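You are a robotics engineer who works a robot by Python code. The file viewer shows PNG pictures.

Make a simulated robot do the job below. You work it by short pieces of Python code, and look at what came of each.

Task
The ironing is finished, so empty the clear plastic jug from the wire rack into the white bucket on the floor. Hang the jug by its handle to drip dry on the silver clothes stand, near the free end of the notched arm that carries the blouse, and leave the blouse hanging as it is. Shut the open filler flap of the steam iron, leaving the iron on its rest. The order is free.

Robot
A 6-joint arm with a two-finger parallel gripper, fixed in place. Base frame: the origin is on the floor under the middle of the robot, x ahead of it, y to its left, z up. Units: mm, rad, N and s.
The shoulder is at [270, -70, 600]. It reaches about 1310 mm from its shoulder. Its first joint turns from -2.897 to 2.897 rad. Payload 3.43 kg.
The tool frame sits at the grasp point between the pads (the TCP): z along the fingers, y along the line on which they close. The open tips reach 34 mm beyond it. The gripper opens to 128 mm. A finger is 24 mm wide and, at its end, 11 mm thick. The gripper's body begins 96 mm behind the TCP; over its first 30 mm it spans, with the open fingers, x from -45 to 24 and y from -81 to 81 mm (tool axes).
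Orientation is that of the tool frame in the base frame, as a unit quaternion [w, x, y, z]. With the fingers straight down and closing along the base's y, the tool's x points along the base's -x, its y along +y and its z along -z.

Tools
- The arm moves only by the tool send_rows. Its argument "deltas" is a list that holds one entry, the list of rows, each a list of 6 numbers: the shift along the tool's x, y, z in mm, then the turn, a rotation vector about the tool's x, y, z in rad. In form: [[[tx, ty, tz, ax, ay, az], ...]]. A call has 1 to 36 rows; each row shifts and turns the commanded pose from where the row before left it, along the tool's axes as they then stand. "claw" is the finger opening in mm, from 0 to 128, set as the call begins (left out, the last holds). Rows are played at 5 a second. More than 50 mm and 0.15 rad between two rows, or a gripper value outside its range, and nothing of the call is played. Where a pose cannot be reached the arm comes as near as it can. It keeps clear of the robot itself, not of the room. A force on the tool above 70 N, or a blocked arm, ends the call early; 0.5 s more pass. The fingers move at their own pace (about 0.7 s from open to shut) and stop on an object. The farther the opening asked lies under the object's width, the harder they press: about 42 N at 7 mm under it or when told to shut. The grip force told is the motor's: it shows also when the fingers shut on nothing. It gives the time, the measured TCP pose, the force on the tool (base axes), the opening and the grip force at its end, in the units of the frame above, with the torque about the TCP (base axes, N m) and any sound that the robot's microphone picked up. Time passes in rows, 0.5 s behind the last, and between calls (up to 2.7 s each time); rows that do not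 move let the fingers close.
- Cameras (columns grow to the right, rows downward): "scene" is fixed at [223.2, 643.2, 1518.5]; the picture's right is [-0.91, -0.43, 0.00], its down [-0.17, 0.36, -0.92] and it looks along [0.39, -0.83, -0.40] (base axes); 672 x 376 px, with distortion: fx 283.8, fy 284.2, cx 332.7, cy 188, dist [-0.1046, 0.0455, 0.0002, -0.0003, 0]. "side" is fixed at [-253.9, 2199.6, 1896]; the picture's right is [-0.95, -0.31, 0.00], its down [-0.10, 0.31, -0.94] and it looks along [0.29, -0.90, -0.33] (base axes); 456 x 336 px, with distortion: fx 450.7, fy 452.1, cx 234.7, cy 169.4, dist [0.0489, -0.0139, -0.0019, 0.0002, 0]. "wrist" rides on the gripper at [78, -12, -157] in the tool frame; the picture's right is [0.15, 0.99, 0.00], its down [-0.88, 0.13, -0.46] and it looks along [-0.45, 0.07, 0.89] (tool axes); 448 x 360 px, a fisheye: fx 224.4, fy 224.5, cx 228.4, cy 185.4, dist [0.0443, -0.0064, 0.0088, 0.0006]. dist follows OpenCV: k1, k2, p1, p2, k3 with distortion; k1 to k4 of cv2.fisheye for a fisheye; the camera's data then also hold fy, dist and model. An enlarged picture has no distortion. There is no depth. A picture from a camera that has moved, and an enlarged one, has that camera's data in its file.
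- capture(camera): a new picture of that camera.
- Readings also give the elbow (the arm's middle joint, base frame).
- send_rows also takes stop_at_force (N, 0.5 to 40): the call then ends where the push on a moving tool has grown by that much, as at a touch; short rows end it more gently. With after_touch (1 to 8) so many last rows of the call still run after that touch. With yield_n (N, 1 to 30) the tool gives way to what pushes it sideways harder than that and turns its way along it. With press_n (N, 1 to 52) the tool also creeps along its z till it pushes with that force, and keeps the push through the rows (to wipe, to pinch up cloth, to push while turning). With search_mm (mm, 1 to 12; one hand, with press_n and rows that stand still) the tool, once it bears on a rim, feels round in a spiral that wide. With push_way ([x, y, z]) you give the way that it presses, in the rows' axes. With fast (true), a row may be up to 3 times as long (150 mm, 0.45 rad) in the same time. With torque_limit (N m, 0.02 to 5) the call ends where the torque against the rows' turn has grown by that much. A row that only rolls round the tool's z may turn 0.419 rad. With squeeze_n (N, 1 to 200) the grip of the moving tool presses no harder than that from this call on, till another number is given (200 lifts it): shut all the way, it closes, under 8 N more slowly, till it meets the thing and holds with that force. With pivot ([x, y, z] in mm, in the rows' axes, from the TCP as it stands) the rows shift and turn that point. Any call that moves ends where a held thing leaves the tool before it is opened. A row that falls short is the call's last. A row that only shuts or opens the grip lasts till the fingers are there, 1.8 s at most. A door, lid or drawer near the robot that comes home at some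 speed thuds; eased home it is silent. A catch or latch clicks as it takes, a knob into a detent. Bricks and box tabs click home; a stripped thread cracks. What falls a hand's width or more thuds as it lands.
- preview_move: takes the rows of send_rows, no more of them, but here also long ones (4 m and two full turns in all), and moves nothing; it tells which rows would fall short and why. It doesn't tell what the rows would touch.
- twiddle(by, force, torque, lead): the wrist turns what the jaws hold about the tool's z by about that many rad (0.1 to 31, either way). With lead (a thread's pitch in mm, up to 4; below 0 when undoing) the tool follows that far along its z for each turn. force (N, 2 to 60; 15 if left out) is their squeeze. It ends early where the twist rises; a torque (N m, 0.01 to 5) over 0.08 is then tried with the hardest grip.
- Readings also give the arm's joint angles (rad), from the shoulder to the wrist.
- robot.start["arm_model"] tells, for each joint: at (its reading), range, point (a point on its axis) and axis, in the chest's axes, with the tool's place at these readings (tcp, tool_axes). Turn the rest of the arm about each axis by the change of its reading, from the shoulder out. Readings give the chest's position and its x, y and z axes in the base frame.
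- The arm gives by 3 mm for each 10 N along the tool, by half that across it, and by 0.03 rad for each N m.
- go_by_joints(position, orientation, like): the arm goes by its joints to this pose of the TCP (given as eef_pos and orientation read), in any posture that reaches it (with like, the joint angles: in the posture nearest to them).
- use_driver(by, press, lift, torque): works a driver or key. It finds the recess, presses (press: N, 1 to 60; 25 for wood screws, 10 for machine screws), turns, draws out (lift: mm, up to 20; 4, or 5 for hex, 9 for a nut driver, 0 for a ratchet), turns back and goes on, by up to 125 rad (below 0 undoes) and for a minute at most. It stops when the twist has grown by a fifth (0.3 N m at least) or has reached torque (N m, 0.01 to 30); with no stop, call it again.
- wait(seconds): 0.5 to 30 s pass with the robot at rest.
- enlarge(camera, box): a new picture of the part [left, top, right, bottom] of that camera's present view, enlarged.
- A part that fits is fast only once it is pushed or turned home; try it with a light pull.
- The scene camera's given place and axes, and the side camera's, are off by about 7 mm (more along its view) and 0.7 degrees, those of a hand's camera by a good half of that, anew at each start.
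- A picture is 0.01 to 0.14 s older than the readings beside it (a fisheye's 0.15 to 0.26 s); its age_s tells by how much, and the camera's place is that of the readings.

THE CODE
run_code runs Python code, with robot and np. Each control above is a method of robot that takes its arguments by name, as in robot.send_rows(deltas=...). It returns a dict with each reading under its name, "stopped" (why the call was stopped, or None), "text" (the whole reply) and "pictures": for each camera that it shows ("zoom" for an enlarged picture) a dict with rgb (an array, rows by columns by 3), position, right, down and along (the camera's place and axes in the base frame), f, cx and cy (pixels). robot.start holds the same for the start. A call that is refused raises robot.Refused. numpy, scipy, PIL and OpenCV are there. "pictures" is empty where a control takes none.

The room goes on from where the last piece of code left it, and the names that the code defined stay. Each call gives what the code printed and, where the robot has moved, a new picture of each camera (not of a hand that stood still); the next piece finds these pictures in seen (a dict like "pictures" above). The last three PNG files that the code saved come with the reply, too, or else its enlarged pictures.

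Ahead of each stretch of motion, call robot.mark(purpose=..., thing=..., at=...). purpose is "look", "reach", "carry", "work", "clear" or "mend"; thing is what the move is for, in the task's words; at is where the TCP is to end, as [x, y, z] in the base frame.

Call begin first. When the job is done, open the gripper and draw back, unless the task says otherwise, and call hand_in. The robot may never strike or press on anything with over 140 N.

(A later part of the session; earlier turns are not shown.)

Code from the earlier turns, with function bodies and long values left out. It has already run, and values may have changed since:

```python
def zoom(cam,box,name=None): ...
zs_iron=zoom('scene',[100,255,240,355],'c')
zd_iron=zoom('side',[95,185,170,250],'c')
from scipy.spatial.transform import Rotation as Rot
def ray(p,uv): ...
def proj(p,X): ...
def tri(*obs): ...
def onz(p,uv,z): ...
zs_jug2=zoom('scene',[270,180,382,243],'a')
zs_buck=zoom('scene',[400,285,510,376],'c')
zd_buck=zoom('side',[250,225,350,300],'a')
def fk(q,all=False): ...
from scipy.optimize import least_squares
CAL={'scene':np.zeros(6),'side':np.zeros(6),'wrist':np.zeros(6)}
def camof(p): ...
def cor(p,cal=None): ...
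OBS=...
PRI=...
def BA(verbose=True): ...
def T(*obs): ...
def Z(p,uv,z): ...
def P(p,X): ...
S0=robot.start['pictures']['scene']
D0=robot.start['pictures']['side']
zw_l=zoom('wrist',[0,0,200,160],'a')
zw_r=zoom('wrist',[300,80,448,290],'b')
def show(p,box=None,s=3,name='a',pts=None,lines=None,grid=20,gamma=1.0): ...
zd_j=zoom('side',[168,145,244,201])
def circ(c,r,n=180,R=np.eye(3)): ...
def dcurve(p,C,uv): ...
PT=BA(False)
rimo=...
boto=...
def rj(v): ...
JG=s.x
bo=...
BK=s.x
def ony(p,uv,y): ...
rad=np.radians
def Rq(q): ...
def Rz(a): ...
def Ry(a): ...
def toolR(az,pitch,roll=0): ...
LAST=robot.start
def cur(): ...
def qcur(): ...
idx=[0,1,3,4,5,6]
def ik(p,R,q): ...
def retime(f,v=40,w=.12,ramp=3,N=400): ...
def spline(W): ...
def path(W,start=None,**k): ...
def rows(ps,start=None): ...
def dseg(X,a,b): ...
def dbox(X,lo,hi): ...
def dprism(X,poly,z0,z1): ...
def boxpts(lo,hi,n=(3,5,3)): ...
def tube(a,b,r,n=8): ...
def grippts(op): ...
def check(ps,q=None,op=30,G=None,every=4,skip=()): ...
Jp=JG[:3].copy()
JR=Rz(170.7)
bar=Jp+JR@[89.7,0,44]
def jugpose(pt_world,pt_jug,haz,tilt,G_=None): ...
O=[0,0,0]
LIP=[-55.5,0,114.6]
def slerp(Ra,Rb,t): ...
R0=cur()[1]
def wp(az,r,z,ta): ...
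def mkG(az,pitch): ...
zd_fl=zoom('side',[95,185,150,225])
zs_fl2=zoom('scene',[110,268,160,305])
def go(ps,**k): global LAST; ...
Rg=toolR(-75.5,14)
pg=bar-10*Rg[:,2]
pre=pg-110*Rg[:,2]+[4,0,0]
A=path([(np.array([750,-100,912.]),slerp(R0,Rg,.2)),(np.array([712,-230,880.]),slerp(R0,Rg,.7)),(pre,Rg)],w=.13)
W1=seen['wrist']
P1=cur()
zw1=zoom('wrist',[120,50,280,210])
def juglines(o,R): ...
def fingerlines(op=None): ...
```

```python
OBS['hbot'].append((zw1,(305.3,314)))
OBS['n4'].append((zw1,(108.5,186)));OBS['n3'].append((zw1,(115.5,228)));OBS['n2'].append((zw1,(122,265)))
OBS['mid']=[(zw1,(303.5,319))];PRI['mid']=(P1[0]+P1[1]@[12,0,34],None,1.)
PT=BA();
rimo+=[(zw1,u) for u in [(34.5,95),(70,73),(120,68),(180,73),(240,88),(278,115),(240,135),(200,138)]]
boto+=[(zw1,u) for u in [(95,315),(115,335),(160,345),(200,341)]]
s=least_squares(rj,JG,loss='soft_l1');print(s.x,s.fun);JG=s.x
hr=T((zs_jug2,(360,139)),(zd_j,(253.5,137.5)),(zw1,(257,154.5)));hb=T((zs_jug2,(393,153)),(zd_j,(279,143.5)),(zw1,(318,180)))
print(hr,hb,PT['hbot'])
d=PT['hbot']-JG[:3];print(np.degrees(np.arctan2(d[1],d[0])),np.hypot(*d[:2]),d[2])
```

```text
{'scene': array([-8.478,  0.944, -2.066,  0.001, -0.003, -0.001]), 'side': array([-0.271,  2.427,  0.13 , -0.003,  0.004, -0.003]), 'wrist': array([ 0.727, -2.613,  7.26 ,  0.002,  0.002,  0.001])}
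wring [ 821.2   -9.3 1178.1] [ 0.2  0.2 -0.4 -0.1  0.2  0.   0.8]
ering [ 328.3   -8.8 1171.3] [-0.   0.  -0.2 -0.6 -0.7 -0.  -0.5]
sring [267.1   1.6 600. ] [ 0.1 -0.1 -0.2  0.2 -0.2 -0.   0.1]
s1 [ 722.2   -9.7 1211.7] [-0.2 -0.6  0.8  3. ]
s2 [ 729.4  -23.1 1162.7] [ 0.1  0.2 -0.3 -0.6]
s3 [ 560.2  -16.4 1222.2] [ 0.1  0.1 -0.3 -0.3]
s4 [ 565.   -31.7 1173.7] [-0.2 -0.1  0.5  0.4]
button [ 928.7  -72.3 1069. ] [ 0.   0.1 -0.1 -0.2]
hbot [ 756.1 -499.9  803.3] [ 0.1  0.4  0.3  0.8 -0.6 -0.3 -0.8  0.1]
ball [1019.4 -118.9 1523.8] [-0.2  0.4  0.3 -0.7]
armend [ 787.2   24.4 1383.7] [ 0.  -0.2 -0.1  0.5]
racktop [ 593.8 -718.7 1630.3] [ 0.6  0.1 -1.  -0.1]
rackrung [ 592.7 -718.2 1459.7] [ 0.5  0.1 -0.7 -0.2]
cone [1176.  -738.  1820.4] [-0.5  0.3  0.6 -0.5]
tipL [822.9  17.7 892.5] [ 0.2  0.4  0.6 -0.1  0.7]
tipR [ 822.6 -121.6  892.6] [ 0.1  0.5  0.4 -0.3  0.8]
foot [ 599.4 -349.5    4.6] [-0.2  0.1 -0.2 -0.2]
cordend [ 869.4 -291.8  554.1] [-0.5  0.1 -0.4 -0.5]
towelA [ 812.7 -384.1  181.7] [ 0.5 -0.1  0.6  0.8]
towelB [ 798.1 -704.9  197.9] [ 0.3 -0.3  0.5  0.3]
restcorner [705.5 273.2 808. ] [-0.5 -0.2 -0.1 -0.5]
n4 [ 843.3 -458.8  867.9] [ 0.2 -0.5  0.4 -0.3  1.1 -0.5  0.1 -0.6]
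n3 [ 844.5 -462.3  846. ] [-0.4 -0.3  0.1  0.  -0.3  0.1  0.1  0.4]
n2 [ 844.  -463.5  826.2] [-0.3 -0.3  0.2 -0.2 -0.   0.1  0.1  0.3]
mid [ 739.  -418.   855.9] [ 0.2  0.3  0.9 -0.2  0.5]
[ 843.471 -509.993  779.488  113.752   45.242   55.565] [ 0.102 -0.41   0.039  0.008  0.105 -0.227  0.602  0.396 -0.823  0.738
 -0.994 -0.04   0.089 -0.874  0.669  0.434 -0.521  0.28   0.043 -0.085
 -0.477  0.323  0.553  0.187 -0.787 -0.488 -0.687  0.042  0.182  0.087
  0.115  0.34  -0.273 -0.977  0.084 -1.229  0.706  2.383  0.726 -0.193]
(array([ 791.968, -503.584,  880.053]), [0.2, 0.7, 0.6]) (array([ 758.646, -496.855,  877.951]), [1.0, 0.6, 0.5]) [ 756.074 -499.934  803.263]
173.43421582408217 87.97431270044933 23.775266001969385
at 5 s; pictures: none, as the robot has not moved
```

```python
Jp=np.array([843.7,-510.5,778.7]);JR=Rz(172.7);bar=np.array([756,-499.3,821.])
pg=bar-10*Rg[:,2];G=mkG(-75.5,14)
B=path([(pg-45*Rg[:,2],Rg),(pg,Rg)],v=25,ramp=2);check(B)
robot.mark(purpose='reach',thing='clear plastic jug',at=[float(x) for x in pg])
go(B)
zw2=zoom('wrist',[80,30,320,270]);show(zw2,None,2.2,'a',lines=juglines(Jp,JR)+fingerlines(),grid=40,gamma=.8)
```

```text
0 [ 730. -389.  850.] [ 0.2  -0.09  2.32 -1.65  1.06 -0.95] margin 0.25 dq 0.02 
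4 [ 748. -470.  828.] [ 0.37  0.01  2.27 -1.8   0.94 -0.87] margin 0.29 dq 0.04 
6 [ 754. -490.  823.] [ 0.41  0.03  2.25 -1.84  0.92 -0.85] margin 0.31 dq 0.01 
{('grip', 'post'): (24, 4), ('grip', 'rackside'): (28, 4), ('grip', 'shelf'): (26, 6), ('grip', 'sleeve'): (48, 1), ('grip', 'blouse'): (-12, 0), ('grip', 'basket'): (16, 4), ('arm', 'blouse'): (18, 6), ('arm', 'post'): (63, 6)}
time: 7.0
eef_pos: [753.4, -489.5, 825.3]
orientation: [0.38, 0.622, -0.482, 0.486]
contact_force: [-0.3, 0.7, -0.2]
torque: [-0.01, 0.05, -0.04]
opening: 31.9
grasp_force: 0.0
joint angles: [0.408, 0.026, 0.0, 2.255, -1.836, 0.92, -0.857]
elbow: [323.4, -93.5, 1170.5]
joints allow a turn about the tool's z of: [3.84, -2.094]
chest position: [271.0, -1.7, 598.0]
chest axes: [[1.0, 0.0, -0.0015], [0.0, 1.0, 0.0012], [0.0015, -0.0012, 1.0]]
err [-0.171  0.406  1.881] [-0.004  0.003 -0.004]
None (448, 448, 3) {'position': array([ 731.2, -356.9,  937.8]), 'right': array([-0.949, -0.279,  0.147]), 'down': array([-0.291,  0.599, -0.746]), 'along': array([ 0.12 , -0.751, -0.65 ]), 'f': 316.5, 'cx': 287.8, 'cy': 302.5, 'age_s': 0.189}
at 7 s; pictures: scene, wrist, side, a.png
```

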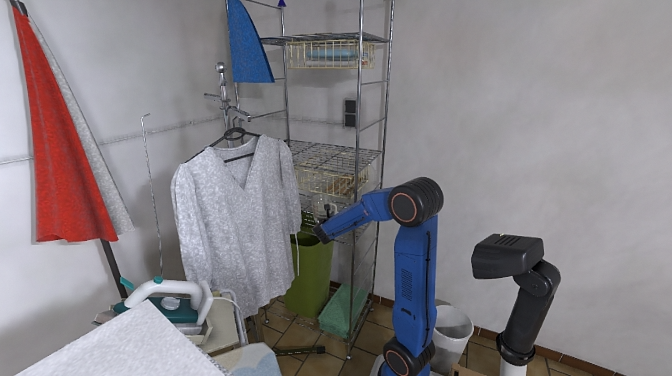

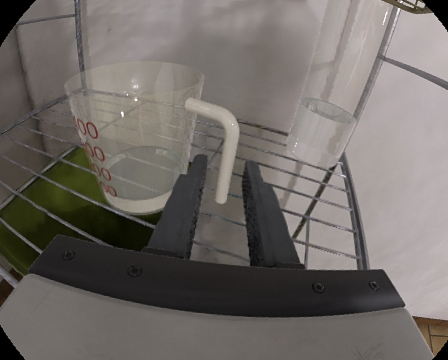

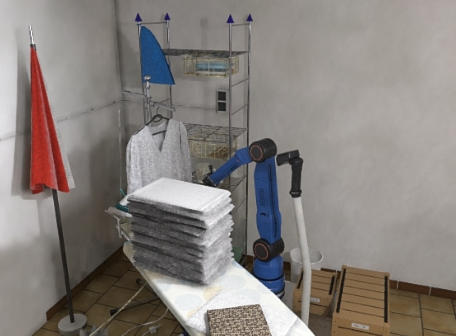

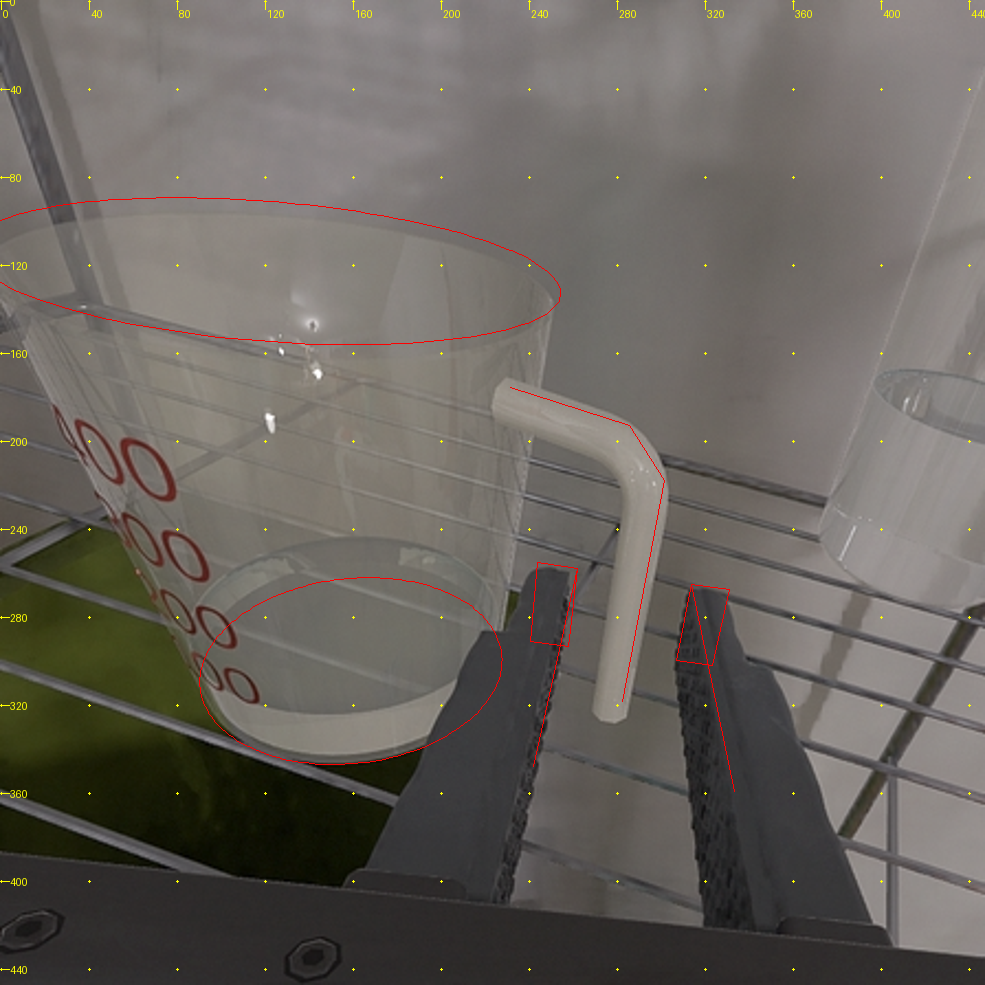

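```python
P2=cur();W2=seen['wrist']
OBS['hbot'].append((zw2,(276.7,322)));OBS['n4'].append((zw2,(66.5,212.5)));OBS['n3'].append((zw2,(83.5,251.5)));OBS['n2'].append((zw2,(98,283.5)))
OBS['hroot']=[(zs_jug2,(360,139)),(zd_j,(253.5,137.5)),(zw1,(257,154.5)),(zw2,(228.5,180))]
PT=BA(False);print(CAL,PT['hbot'],PT['hroot'],(PT['hbot']-P2[0])@P2[1])
LAST=robot.send_rows(deltas=[[[0]*6]],claw=0);print(LAST['text'])
robot.mark(purpose='carry',thing='clear plastic jug',at=[750.,-478.,842.])
p,R=cur()
go(path([(p+[-3,10,17],R)],v=10,ramp=1))
zw3=zoom('wrist',[50,30,290,270]);show(zw3,None,2.2,'a',lines=juglines(Jp+cur()[0]-P2[0],JR)+fingerlines(),grid=40,gamma=.8)
```

```text
{'scene': array([-6.666,  1.075, -1.053,  0.   , -0.004,  0.002]), 'side': array([ 0.484,  1.192,  1.299, -0.004,  0.004, -0.   ]), 'wrist': array([ 2.057, -5.42 , 10.071, -0.009, -0.005,  0.   ])} [ 757.309 -501.492  800.83 ] [ 789.96  -498.893  880.344] [-20.756  -0.937  18.061]
time: 7.8
eef_pos: [753.3, -491.6, 825.9]
orientation: [0.381, 0.622, -0.482, 0.485]
contact_force: [0.5, -0.1, 0.3]
mean force: [-0.01, -0.26, 0.2]
torque: [0.01, 0.03, 0.01]
opening: 9.1
grasp_force: 41.9
joint angles: [0.408, 0.026, 0.0, 2.251, -1.833, 0.92, -0.86]
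elbow: [323.4, -93.5, 1170.5]
joints allow a turn about the tool's z of: [3.84, -2.094]
chest position: [271.0, -1.7, 598.0]
chest axes: [[1.0, 0.0, -0.0015], [0.0, 1.0, 0.0012], [0.0015, -0.0012, 1.0]]
time: 8.9
eef_pos: [750.6, -479.3, 842.6]
orientation: [0.38, 0.624, -0.481, 0.484]
contact_force: [0.3, 0.3, -1.8]
torque: [0.03, 0.14, -0.01]
opening: 9.1
grasp_force: 42.2
joint angles: [0.391, -0.003, 0.0, 2.244, -1.789, 0.923, -0.915]
elbow: [311.3, -83.9, 1172.3]
joints allow a turn about the tool's z of: [3.84, -2.094]
chest position: [271.0, -1.7, 598.0]
chest axes: [[1.0, 0.0, -0.0015], [0.0, 1.0, 0.0012], [0.0015, -0.0012, 1.0]]
err [ 0.3  2.3 -0.3] [0.003 0.003 0.003]
None (448, 448, 3) {'position': array([ 727.7, -346.6,  956.2]), 'right': array([-0.948, -0.281,  0.151]), 'down': array([-0.296,  0.599, -0.744]), 'along': array([ 0.118, -0.75 , -0.651]), 'f': 293.6, 'cx': 350.3, 'cy': 304.0, 'age_s': 0.186}
at 9 s; pictures: scene, wrist, side, a.png
```

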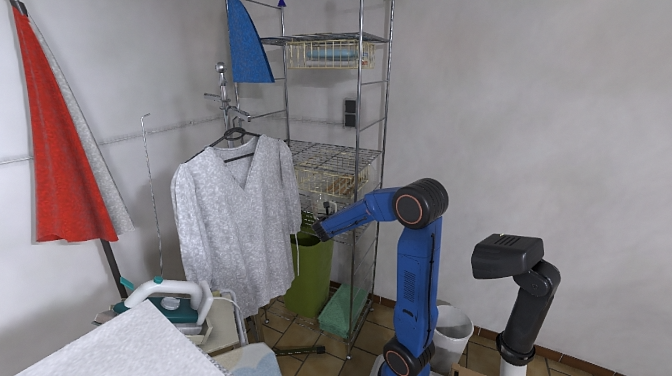

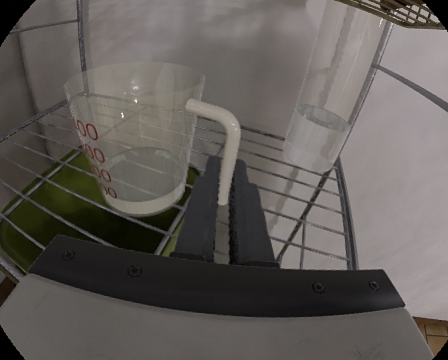

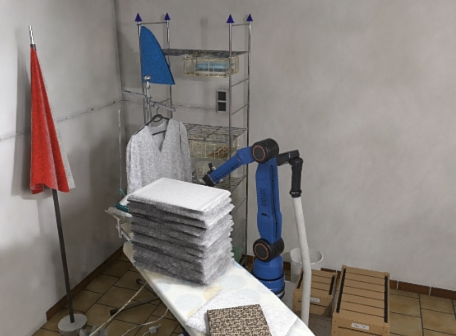

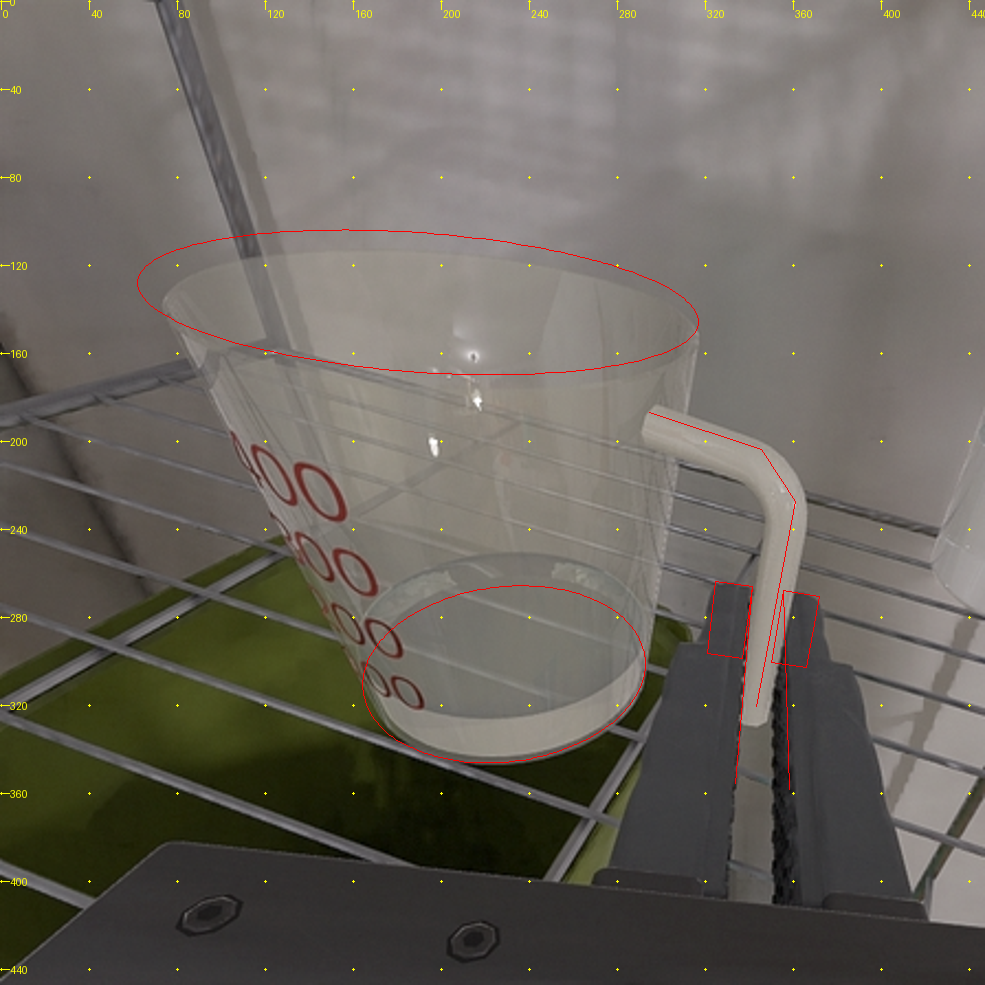

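```python
P3=cur();W3=seen['wrist']
PT=BA()
c0=dict(CAL);CAL['wrist']=np.zeros(6)
show(zw2,None,2.2,'a',lines=juglines(Jp,JR),pts=[PT['hbot'],PT['n4'],PT['n3'],PT['n2']],grid=40,gamma=.8)
show(zw3,None,2.2,'b',lines=fingerlines(),grid=40,gamma=.8)
show(zw_l,[0,270,178,448],5,'c',lines=juglines(Jp,JR),pts=[PT['hbot'],PT['n4'],PT['n3'],PT['n2']],gamma=.8)
CAL.update(c0)
for W,Pp in [(W1,P1),(W2,P2),(W3,P3)]: print((W['position']-Pp[0])@Pp[1],W['along']@Pp[1])
```

```text
{'scene': array([-6.666,  1.075, -1.053,  0.   , -0.004,  0.002]), 'side': array([ 0.484,  1.192,  1.299, -0.004,  0.004, -0.   ]), 'wrist': array([ 2.057, -5.42 , 10.071, -0.009, -0.005,  0.   ])}
wring [ 820.9  -10.7 1177.5] [ 0.2  0.2 -0.4 -0.2  0.1  0.   0.5]
ering [ 327.4   -7.2 1170.8] [-0.1  0.1 -0.2 -0.8 -1.  -0.  -0.7]
sring [268.    3.2 599.4] [ 0.2  0.  -0.3 -0.1  0.1  0.  -0.1]
s1 [ 722.   -11.5 1210.7] [-0.2 -0.6  0.8  3. ]
s2 [ 729.2  -24.5 1161.8] [ 0.1  0.2 -0.3 -0.6]
s3 [ 560.   -18.3 1220.6] [ 0.1  0.1 -0.2 -0.2]
s4 [ 564.6  -33.1 1172.3] [-0.2 -0.1  0.6  0.4]
button [ 928.4  -73.2 1068.7] [ 0.   0.1 -0.1 -0.2]
hbot [ 757.3 -501.5  800.8] [-0.2  0.2 -0.1  0.9 -0.6  0.1 -1.7  0.3  1.5 -0. ]
ball [1018.3 -121.2 1523.7] [-0.2  0.5  0.3 -0.8]
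armend [ 786.6   22.2 1383.2] [ 0.  -0.1 -0.1  0.4]
racktop [ 592.2 -722.3 1627.7] [ 0.6  0.1 -0.9 -0.1]
rackrung [ 591.8 -722.4 1456.9] [ 0.5  0.1 -0.7 -0.1]
cone [1173.7 -741.3 1819.4] [-0.5  0.3  0.7 -0.5]
tipL [822.9  17.7 892.5] [ 0.2  0.4  0.5 -0.1  0.7]
tipR [ 822.5 -121.5  892.4] [ 0.1  0.4  0.3 -0.3  0.6]
foot [ 606.6 -358.7  -14.6] [-0.4  0.2 -0.7 -0.7]
cordend [ 873.9 -295.5  548.6] [-0.8  0.1 -0.6 -0.9]
towelA [ 821.  -392.9  167. ] [ 0.3 -0.1  0.3  0.4]
towelB [ 806.9 -720.5  179.6] [ 0.5 -0.3  0.6  0.4]
restcorner [708.4 271.1 804.2] [-0.2 -0.1 -0.  -0.2]
n4 [ 843.8 -461.   865.6] [ 0.8 -0.6  0.5 -0.1  1.3 -0.7  0.1  0.4 -0.2 -1.2]
n3 [ 845.2 -463.9  844.2] [-0.1 -0.7  0.1  0.1 -0.3 -0.1 -0.5  0.6  0.2  0. ]
n2 [ 845.2 -466.   823.8] [-0.  -0.7  0.1 -0.   0.1  0.1 -0.1  0.2  0.1  0.2]
mid [ 739.  -418.2  856.1] [ 0.2  0.4  0.9 -0.4  0.8]
hroot [ 790.  -498.9  880.3] [-0.5  1.   0.1 -0.1 -0.3  1.   0.6 -1.6]
[  80.005   -9.99  -159.001] [-0.452  0.068  0.89 ]
[  77.318  -10.684 -156.97 ] [-0.45   0.066  0.89 ]
[  77.786   -9.748 -157.775] [-0.449  0.066  0.891]
at 9 s; pictures: a.png, b.png, c.png
```

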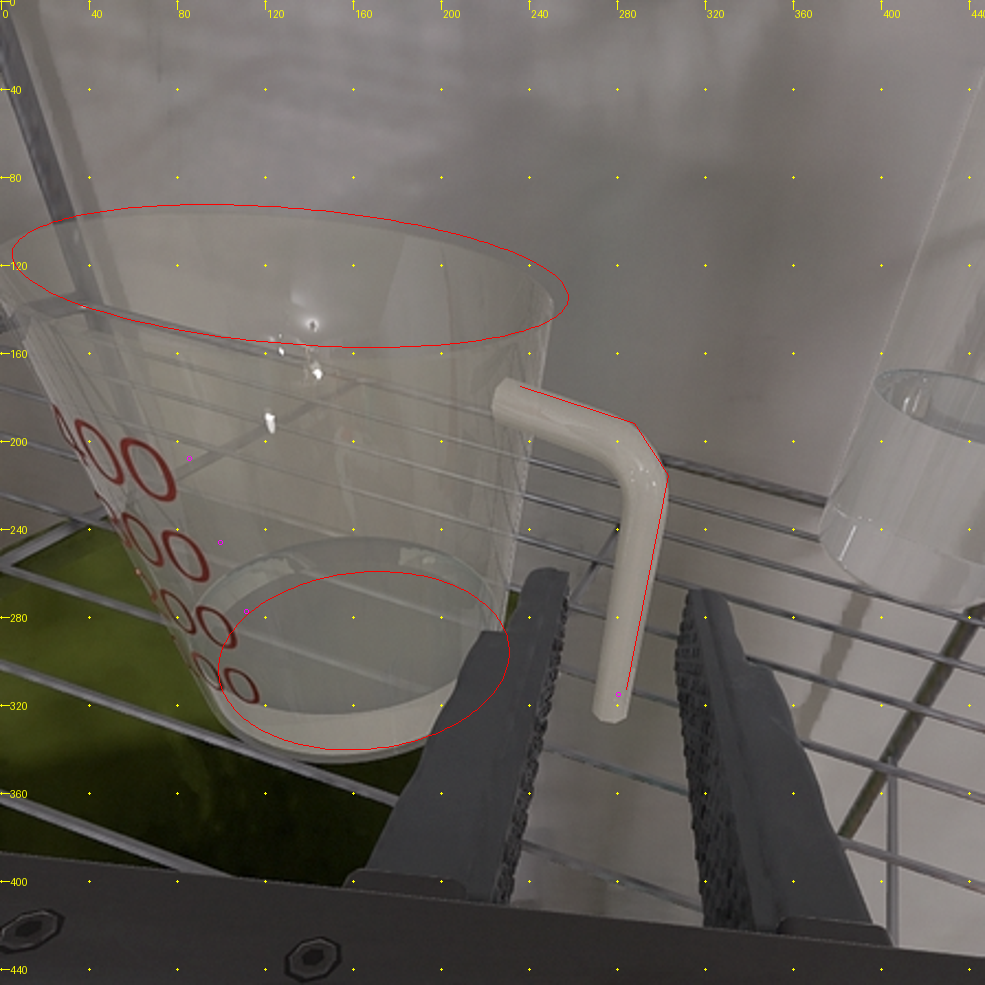

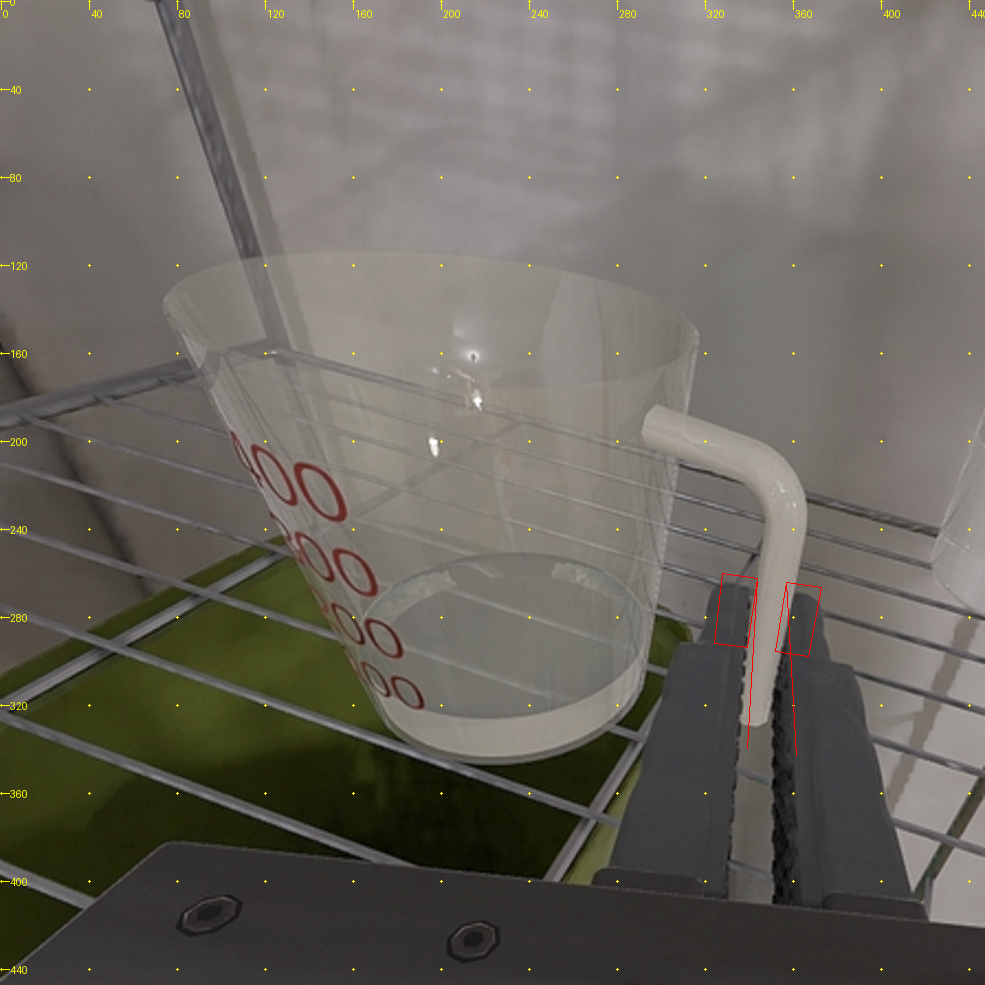

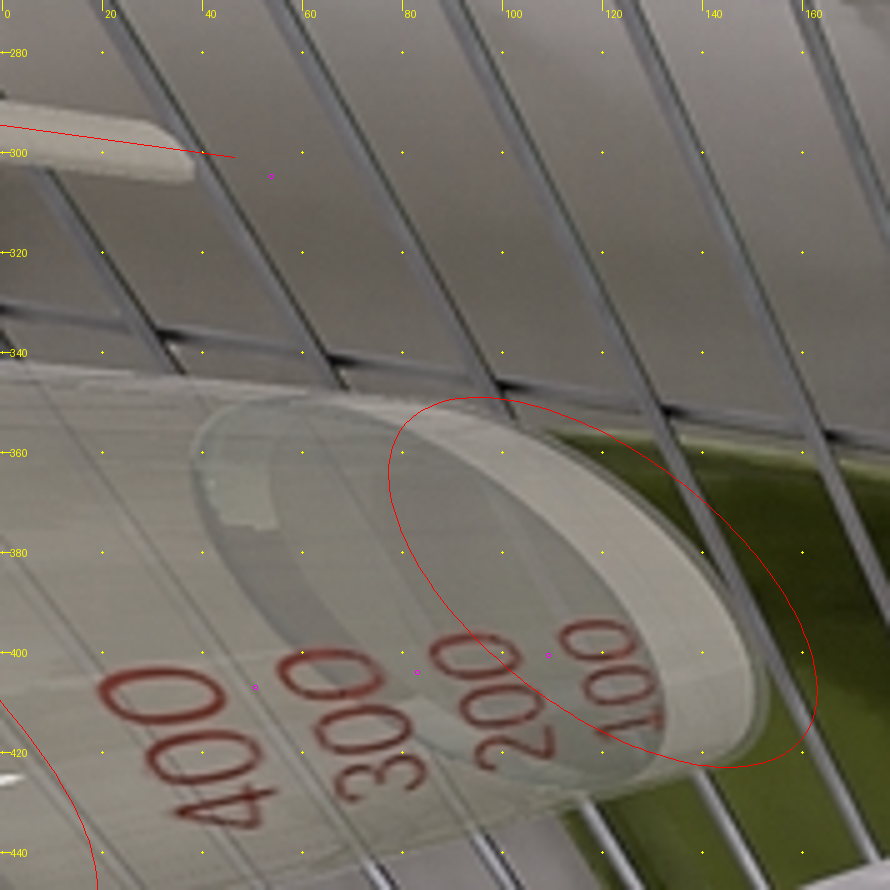

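```python
def key(p): return tuple(np.round(p['position'],1))
def cor(p,cal=None):
    cal=cal or CAL
    c=cal[camof(p)]+cal.get(key(p),0)
    B=np.stack([p['right'],p['down'],p['along']],1)
    B2=B@Rot.from_rotvec(c[3:]).as_matrix()
    q=dict(p);q['position']=p['position']+B@c[:3];q['right'],q['down'],q['along']=B2.T
    return q
ZP={'foot':(8,4)}
def BA(verbose=True):
    names=list(OBS);ks=['scene','side','wrist']+sorted({key(p) for n in names for p,_ in OBS[n] if camof(p)=='wrist'})
    X0=[np.array(PRI[n][0],float) if n in PRI else T(*OBS[n])[0] for n in names];m=6*len(ks)
    def unpack(v): return {k:v[6*i:6*i+6] for i,k in enumerate(ks)},v[m:].reshape(-1,3)
    def res(v,det=False):
        cal,X=unpack(v);r=[];D={};cache={}
        for k,c in cal.items():
            sg=np.array([5,5,8,.009,.009,.009])*(0.55 if k=='wrist' else 1) if isinstance(k,str) else np.array([1,1,1,.002,.002,.002])
            r+=list(c/sg)
        for n,x in zip(names,X):
            e=[]
            for p,uv in OBS[n]:
                if id(p) not in cache: cache[id(p)]=cor(p,cal)
                e+=list((proj(cache[id(p)],x)[0]-uv)/(max(1.0,p['f']*(0.0015 if camof(p)=='wrist' else 0.0006))*(3 if n in('hroot','towelA','towelB','s1') else 1)))
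            if n in PRI:
                d=x-PRI[n][0]
                if PRI[n][1] is not None: d=d-PRI[n][1]*(d@PRI[n][1])
                e+=list(d/PRI[n][2])
            if n in ZP:e.append((x[2]-ZP[n][0])/ZP[n][1])
            D[n]=np.round(e,1);r+=e
        return D if det else np.array(r)
    v0=np.concatenate([CAL.get(k,np.zeros(6)) for k in ks]+[np.ravel(X0)])
    s=least_squares(res,v0,x_scale=np.concatenate([[1,1,1,.001,.001,.001]*len(ks),np.ones(3*len(names))]))
    cal,X=unpack(s.x);CAL.update(cal)
    print(CAL)
    if verbose:
        for (n,e),x in zip(res(s.x,True).items(),X): print(n,x.round(1),e)
    return dict(zip(names,X))
OBS['hbot'][2]=(zw_l,(33,300.5));OBS['n4'][2]=(zw_l,(32,408.7));OBS['n3'][2]=(zw_l,(65.5,404.2));OBS['n2'][2]=(zw_l,(94.5,400.7))
PT=BA()
rimo+=[(zw2,u) for u in [(40,99),(100,96.5),(180,103),(230,118),(251,138)]]
boto+=[(zw2,u) for u in [(100,328),(150,346),(180,342)]]
s=least_squares(rj,JG,loss='soft_l1');print(s.x,s.fun);JG=s.x
d=PT['hbot']-JG[:3];print(np.degrees(np.arctan2(d[1],d[0])),np.hypot(*d[:2]),d[2])
s=least_squares(lambda v:[dcurve(p,circ(v[:3],v[3]),u) for p,u in bo],BK);print(s.x)
```

```text
{'scene': array([-6.561,  0.869, -0.892,  0.001, -0.005, -0.   ]), 'side': array([ 0.364,  1.158,  0.212, -0.003,  0.004, -0.002]), 'wrist': array([ 1.819, -2.746,  6.522,  0.002,  0.002, -0.001]), (np.float64(704.6), np.float64(-250.4), np.float64(968.5)): array([-0.624,  0.647,  0.658, -0.001, -0.001, -0.   ]), (np.float64(731.2), np.float64(-356.9), np.float64(937.8)): array([ 0.672, -0.416, -0.615,  0.   ,  0.   ,  0.   ]), (np.float64(744.4), np.float64(-63.5), np.float64(1084.3)): array([ 0.192, -0.594,  0.295,  0.001,  0.001,  0.   ])}
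wring [ 821.   -10.5 1177.4] [ 0.1  0.1 -0.2 -0.   0.1  0.   0.4]
ering [ 327.6   -8.1 1171.2] [-0.1  0.  -0.2 -0.6 -0.9 -0.  -0.6]
sring [267.2   1.7 599.7] [ 0.1 -0.  -0.3  0.1 -0.2 -0.  -0. ]
s1 [ 720.7   -9.3 1211.9] [-0.1 -0.3  0.4  1. ]
s2 [ 729.4  -24.7 1161.7] [ 0.1  0.1 -0.2 -0.4]
s3 [ 559.8  -17.7 1221.2] [ 0.  0. -0. -0.]
s4 [ 564.4  -32.5 1173. ] [-0.2 -0.2  0.8  0.5]
button [ 928.6  -73.2 1068.3] [ 0.  0. -0. -0.]
hbot [ 755.3 -498.2  803.8] [ 0.1 -0.1  0.2  0.5  0.2 -0.5 -1.  -0.3  0.7  0.1]
ball [1020.  -121.5 1523.3] [-0.2  0.4  0.3 -0.6]
armend [ 787.9   21.5 1382.8] [ 0.  -0.2 -0.1  0.6]
racktop [ 594.7 -725.4 1628.9] [ 0.6  0.1 -0.9 -0.1]
rackrung [ 594.5 -727.2 1457.6] [ 0.5  0.1 -0.7 -0.2]
cone [1176.7 -741.8 1819.7] [-0.4  0.3  0.6 -0.4]
tipL [822.6  17.6 892.3] [ 0.1  0.3  0.3 -0.2  0.5]
tipR [ 822.3 -121.6  892.4] [-0.   0.4  0.1 -0.4  0.6]
foot [ 599.2 -346.2    7.8] [-0.  -0.   0.  -0.1 -0. ]
cordend [ 868.2 -289.4  555.7] [-0.5  0.1 -0.4 -0.6]
towelA [ 812.  -381.2  184.1] [ 0.2 -0.1  0.2  0.3]
towelB [ 798.  -701.9  199. ] [ 0.1 -0.1  0.2  0.1]
restcorner [704.  273.4 809.1] [-0.2 -0.1 -0.1 -0.2]
n4 [ 843.7 -459.4  866.2] [ 0.  -0.1  0.2  0.1  0.  -0.1 -0.   0.5 -0.1 -0.5]
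n3 [ 843.6 -461.4  845.8] [-0.  -0.4  0.2  0.   0.1  0.2  0.2 -0.  -0.1  0.1]
n2 [ 844.1 -464.3  824.8] [-0.1 -0.3  0.2  0.   0.1  0.4  0.2 -0.1 -0.1  0.3]
mid [ 738.5 -417.8  855.4] [0.1 0.1 0.4 0.  0.1]
hroot [ 790.  -499.9  880.8] [-0.   0.2  0.1 -0.1 -0.   0.3  0.  -0.3]
[ 844.864 -512.991  776.231  115.167   45.141   55.994] [-0.577 -0.578 -0.008  0.016  0.192 -0.345  0.345  0.025 -1.245  0.031
 -0.461  0.3    1.024 -0.501  0.923  0.72  -0.088  0.828 -0.3   -0.458
 -2.19  -1.83   0.538  0.259 -0.351 -1.048 -0.792 -0.531 -0.711 -0.407
  0.106 -0.729 -0.22  -0.153 -0.266 -0.178  0.205 -0.085 -0.539  0.676
 -0.147  1.914  3.387  1.574  0.676 -1.719 -0.688 -0.497]
170.62298326102297 90.7295432696942 27.610533645697956
[ 115.601 -563.949  297.823  115.096]
at 9 s; pictures: none, as the robot has not moved
```

```python
Jp=np.array([844.5,-512.5,776.5]);JR=Rz(171);pG=np.array([753.3,-490.5,825.5]);RG=P2[1]
G=(RG.T@(Jp-pG),RG.T@JR)
def wp(az,r,z,ta):
    R=Rz(ta+75.5)@RG;return np.array([270+r*np.cos(rad(az)),-71+r*np.sin(rad(az)),z])+251*R[:,2],R
WC=[jugpose([816,-430,797],O,170,0),jugpose([728,-335,802],O,162,0),jugpose([655,-245,790],O,147,0),jugpose([542,-255,750],O,126,0),wp(-10,352,835,-133),wp(-40,318,872,-150),wp(-58,395,735,-172),jugpose([130,-538,410],LIP,60,38)]
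C=path(WC,v=40,ramp=4);print(len(C));qc=check(C,None,10,G,3)
Dp=path([jugpose([127,-540,362],LIP,66,62),jugpose([122,-545,340],LIP,74,90),jugpose([120,-548,335],LIP,78,116)],start=C[-1]);qd=check(Dp,qc,10,G,3)
print(robot.preview_move(deltas=[rows(C)[:36]])['text'])
```

```text
35
0 [ 749. -474.  843.] [ 0.38 -0.01  2.25 -1.78  0.93 -0.92] margin 0.32 dq 0.01 
3 [ 727. -410.  846.] [ 0.25 -0.07  2.31 -1.68  1.05 -0.94] margin 0.25 dq 0.06 
6 [ 654. -316.  851.] [ 0.01 -0.18  2.41 -1.45  1.32 -0.95] margin 0.16 dq 0.11 
9 [ 602. -211.  845.] [-0.29 -0.16  2.4  -1.16  1.69 -0.84] margin 0.16 dq 0.12 
12 [ 520. -177.  813.] [-0.32 -0.11  2.43 -0.86  1.89 -0.61] margin 0.12 dq 0.10 
15 [ 470. -238.  782.] [-0.06 -0.09  2.5  -0.83  1.84 -0.54] margin 0.07 dq 0.13 
18 [ 418. -338.  782.] [ 0.3  -0.12  2.52 -1.02  1.71 -0.64] margin 0.05 dq 0.11 
19 [ 384. -356.  792.] [ 0.4  -0.16  2.53 -1.06  1.7  -0.69] margin 0.04 dq 0.11 
20 [ 350. -373.  802.] [ 0.52 -0.19  2.53 -1.11  1.68 -0.74] margin 0.03 dq 0.11 
21 [ 315. -389.  811.] [ 0.64 -0.21  2.53 -1.14  1.66 -0.77] margin 0.04 dq 0.13 
23 [ 267. -421.  773.] [ 0.86 -0.08  2.52 -1.16  1.62 -0.63] margin 0.05 dq 0.11 
24 [ 254. -431.  738.] [ 0.93  0.02  2.53 -1.14  1.59 -0.53] margin 0.04 dq 0.10 
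25 [ 243. -437.  700.] [ 0.98  0.12  2.52 -1.12  1.55 -0.44] margin 0.04 dq 0.10 
26 [ 235. -439.  661.] [ 1.03  0.21  2.52 -1.07  1.51 -0.4 ] margin 0.05 dq 0.09 
27 [ 229. -438.  622.] [ 1.07  0.28  2.51 -1.02  1.45 -0.42] margin 0.06 dq 0.08 
30 [ 218. -425.  517.] [ 1.16  0.48  2.48 -0.91  1.27 -0.61] margin 0.08 dq 0.07 
33 [ 215. -407.  456.] [ 1.2   0.6   2.47 -0.84  1.18 -0.72] margin 0.10 dq 0.03 
34 [ 215. -405.  450.] [ 1.2   0.62  2.46 -0.83  1.17 -0.73] margin 0.10 dq 0.01 
{('grip', 'post'): (21, 3), ('grip', 'rackside'): (24, 3), ('grip', 'shelf'): (45, 0), ('grip', 'basket'): (2, 0), ('grip', 'sleeve'): (47, 1), ('grip', 'blouse'): (-10, 2), ('arm', 'blouse'): (29, 0), ('jug', 'shelf'): (16, 0), ('jug', 'basket'): (64, 7), ('jug', 'sleeve'): (43, 5), ('jug', 'blouse'): (9, 7), ('jug', 'post'): (30, 15), ('jug', 'rackside'): (33, 15), ('arm', 'post'): (36, 22), ('arm', 'rackside'): (39, 22), ('arm', 'shelf'): (67, 25), ('jug', 'bucket'): (24, 34)}
0 [ 214. -406.  451.] [ 1.21  0.61  2.46 -0.83  1.17 -0.75] margin 0.10 dq 0.03 
3 [ 196. -417.  458.] [ 1.28  0.59  2.44 -0.82  1.18 -1.08] margin 0.13 dq 0.15 
6 [ 169. -446.  474.] [ 1.37  0.58  2.36 -0.82  1.25 -1.52] margin 0.20 dq 0.15 
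9 [ 144. -492.  491.] [ 1.44  0.62  2.24 -0.82  1.38 -1.96] margin 0.33 dq 0.14 
12 [ 129. -542.  497.] [ 1.48  0.7   2.09 -0.83  1.53 -2.32] margin 0.47 dq 0.09 
14 [ 126. -556.  498.] [ 1.48  0.73  2.05 -0.84  1.57 -2.4 ] margin 0.44 dq 0.02 
{('jug', 'bucket'): (18, 2), ('arm', 'wall'): (58, 14), ('grip', 'wall'): (66, 14)}
every row is in reach
at 9 s; pictures: scene, wrist, side
```

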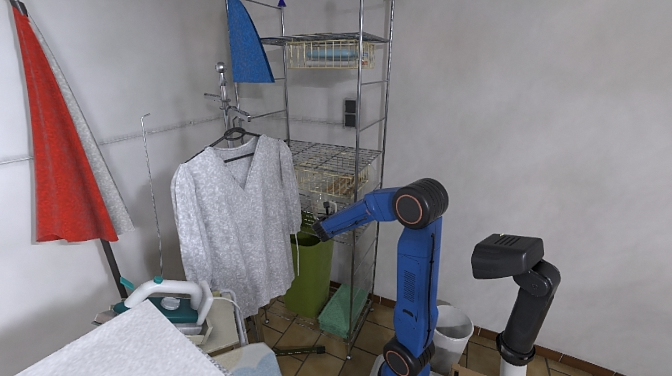

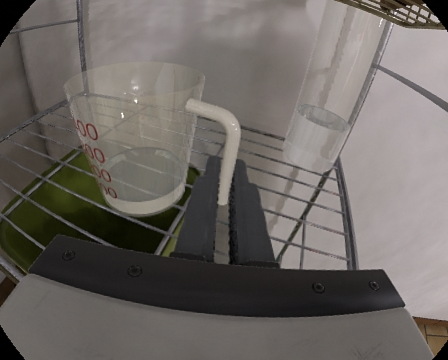

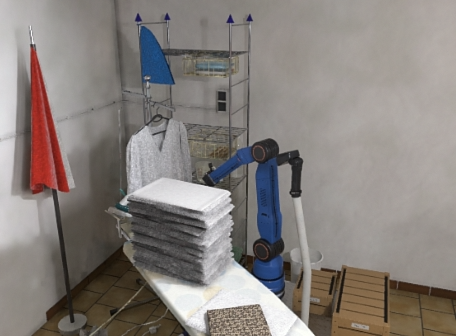

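```python
cr=T((zs_buck,(328,317)),(zd_buck,(237,187)));print('crate',cr)
print('mast head',T((S0,(508,255)),(D0,(287,158))))
assert cr[0][1]>-330 or cr[0][2]<310
robot.mark(purpose='carry',thing='clear plastic jug',at=[float(x) for x in C[-1][0]])
go(C)
zs_p=zoom('scene',[400,270,510,376]);show(zs_p,None,1.5,'a',lines=[circ(BK[:3],BK[3])]+juglines(cur()[0]+cur()[1]@G[0],cur()[1]@G[1]),grid=0)
show(seen['wrist'],None,2.2,'b',lines=[circ(BK[:3],BK[3])]+juglines(cur()[0]+cur()[1]@G[0],cur()[1]@G[1]),grid=0)
```

```text
crate (array([  95.722, -246.365,  394.821]), [0.8, 0.8])
mast head (array([ 129.897,  200.022, 1239.998]), [3.7, 3.7])
time: 16.2
eef_pos: [217.5, -407.8, 445.5]
orientation: [-0.462, -0.138, 0.835, 0.263]
contact_force: [-0.1, 0.9, -2.5]
torque: [0.09, -0.09, 0.0]
opening: 9.1
grasp_force: 42.0
joint angles: [1.206, 0.616, 0.0, 2.457, -0.831, 1.166, -0.735]
elbow: [400.8, -413.1, 1043.5]
joints allow a turn about the tool's z of: [3.665, -2.269]
chest position: [270.1, -1.4, 598.9]
chest axes: [[1.0, 0.0, -0.0014], [0.0, 1.0, 0.0027], [0.0014, -0.0027, 1.0]]
err [ 2.13  -2.741 -4.552] [-0.002 -0.012 -0.001]
None (378, 672, 3) {'position': array([ 223.2,  643.2, 1518.5]), 'right': array([-0.905, -0.425,  0.   ]), 'down': array([-0.169,  0.36 , -0.917]), 'along': array([ 0.39 , -0.83 , -0.398]), 'f': 922.1, 'cx': -80.9, 'cy': -269.9, 'age_s': 0.089}
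at 16 s; pictures: scene, wrist, side, a.png, b.png
```

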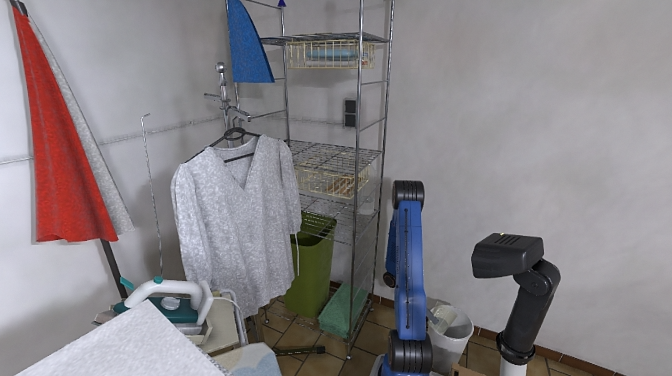

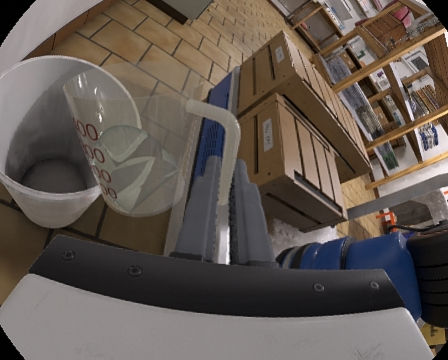

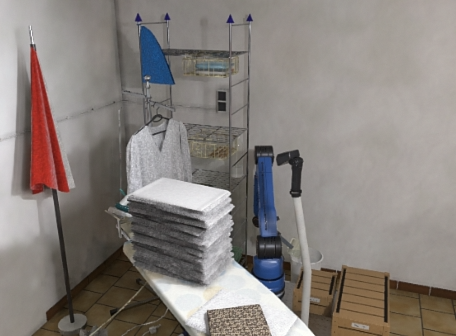

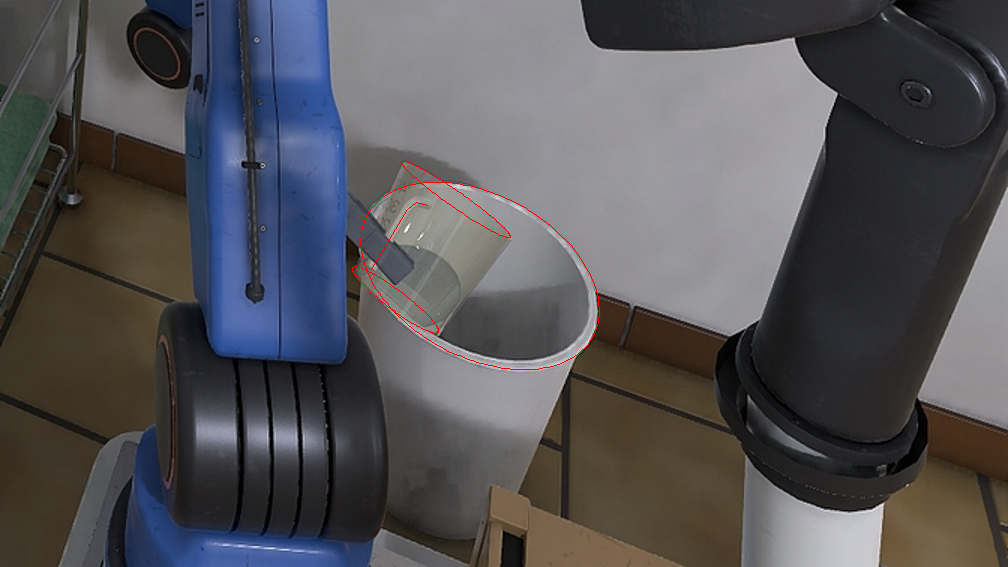

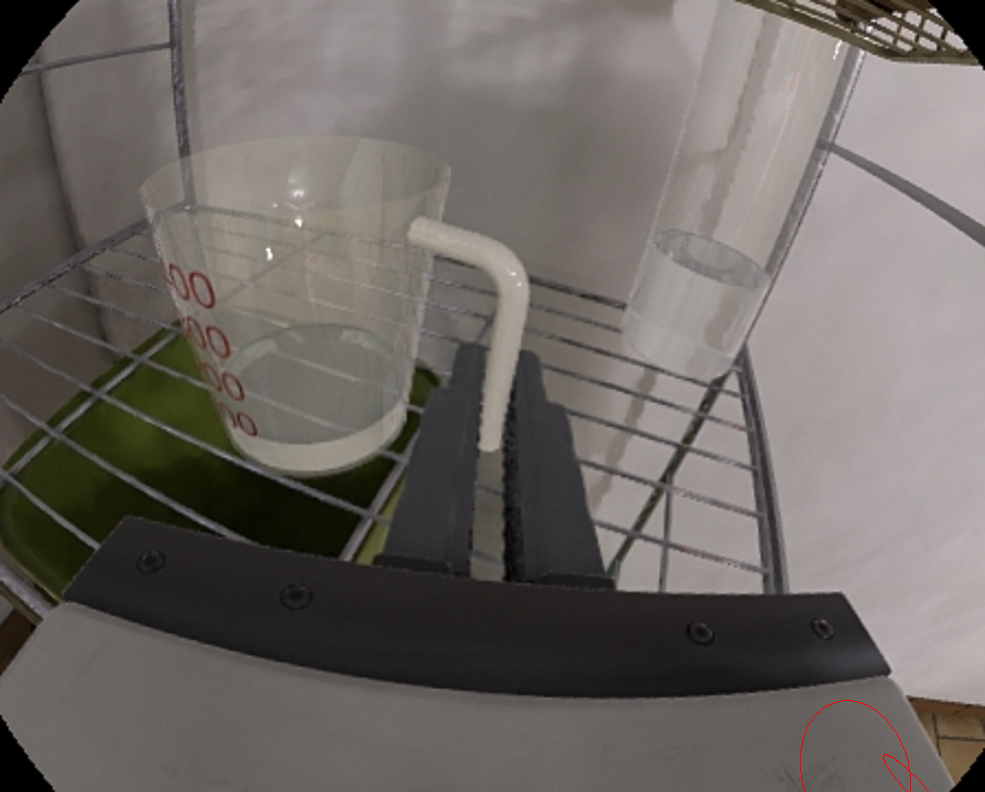

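```python
W4=seen['wrist']
print([round(dcurve(W4,circ(BK[:3],BK[3]),u),1) for u in [(45,56),(15,66),(15,187),(65,198),(95,190)]])
f=spline([cur(),jugpose([127,-540,364],LIP,66,62),jugpose([122,-545,343],LIP,74,90),jugpose([120,-548,338],LIP,78,116)])
us=np.linspace(0,1,300);tl=np.array([np.degrees(np.arccos((f(u)[1]@G[1])[2,2])) for u in us])
tt=[40,44,50,56,61,65,68,71,74,77,80,83,86,89,92,96,101,106,111,114.5,116]
Dp=[f(np.interp(t,tl,us)) for t in tt];Dp+=[Dp[-1]]*8
check(Dp,None,10,G,7)
robot.mark(purpose='work',thing='empty the clear plastic jug into the white bucket',at=[float(x) for x in Dp[-1][0]])
go(Dp)
zoom('scene',[400,280,510,360],'a');zoom('side',[270,225,346,281],'b');zw5=zoom('wrist',[20,20,260,260],'c');
```

```text
[np.float64(-2.8), np.float64(-4.3), np.float64(-1.8), np.float64(-1.6), np.float64(-2.8)]
0 [ 215. -408.  447.] [ 1.21  0.62  2.46 -0.83  1.16 -0.77] margin 0.11 dq 0.03 
7 [ 173. -440.  474.] [ 1.36  0.58  2.38 -0.82  1.24 -1.47] margin 0.19 dq 0.07 
14 [ 145. -489.  493.] [ 1.43  0.61  2.25 -0.82  1.37 -1.94] margin 0.32 dq 0.06 
21 [ 126. -556.  501.] [ 1.48  0.72  2.06 -0.84  1.57 -2.4 ] margin 0.44 dq 0.00 
28 [ 126. -556.  501.] [ 1.48  0.72  2.06 -0.84  1.57 -2.4 ] margin 0.44 dq 0.00 
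{('jug', 'bucket'): (17, 1), ('arm', 'wall'): (58, 28), ('grip', 'wall'): (66, 20)}
time: 22.1
eef_pos: [128.9, -555.9, 502.5]
orientation: [-0.124, -0.54, 0.571, 0.606]
contact_force: [0.1, 0.1, -0.2]
mean force: [0.24, -0.17, -0.53]
torque: [-0.01, -0.02, -0.01]
opening: 8.6
grasp_force: 41.6
joint angles: [1.48, 0.714, 0.0, 2.056, -0.836, 1.576, -2.405]
elbow: [305.4, -477.2, 1000.9]
joints allow a turn about the tool's z of: [5.411, -0.524]
chest position: [270.0, -1.7, 599.0]
chest axes: [[1.0, 0.0, -0.0012], [0.0, 1.0, 0.0032], [0.0012, -0.0032, 1.0]]
err [ 2.924 -0.123  1.806] [0.001 0.005 0.002]
a (378, 672, 3) {'position': array([ 223.2,  643.2, 1518.5]), 'right': array([-0.905, -0.425,  0.   ]), 'down': array([-0.169,  0.36 , -0.917]), 'along': array([ 0.39 , -0.83 , -0.398]), 'f': 1210.1, 'cx': -210.7, 'cy': -398.2, 'age_s': 0.08}
b (334, 456, 3) {'position': array([-253.9, 2199.6, 1896. ]), 'right': array([-0.95 , -0.311,  0.   ]), 'down': array([-0.103,  0.314, -0.944]), 'along': array([ 0.294, -0.897, -0.331]), 'f': 2698.7, 'cx': -209.7, 'cy': -331.1, 'age_s': 0.106}
c (448, 448, 3) {'position': array([ 226.7, -699.4,  490.4]), 'right': array([-0.518, -0.427,  0.741]), 'down': array([0.643, 0.377, 0.667]), 'along': array([-0.564,  0.822,  0.079]), 'f': 253.6, 'cx': 404.9, 'cy': 325.1, 'age_s': 0.165}
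at 22 s; pictures: scene, wrist, side, a.png, b.png, c.png
```

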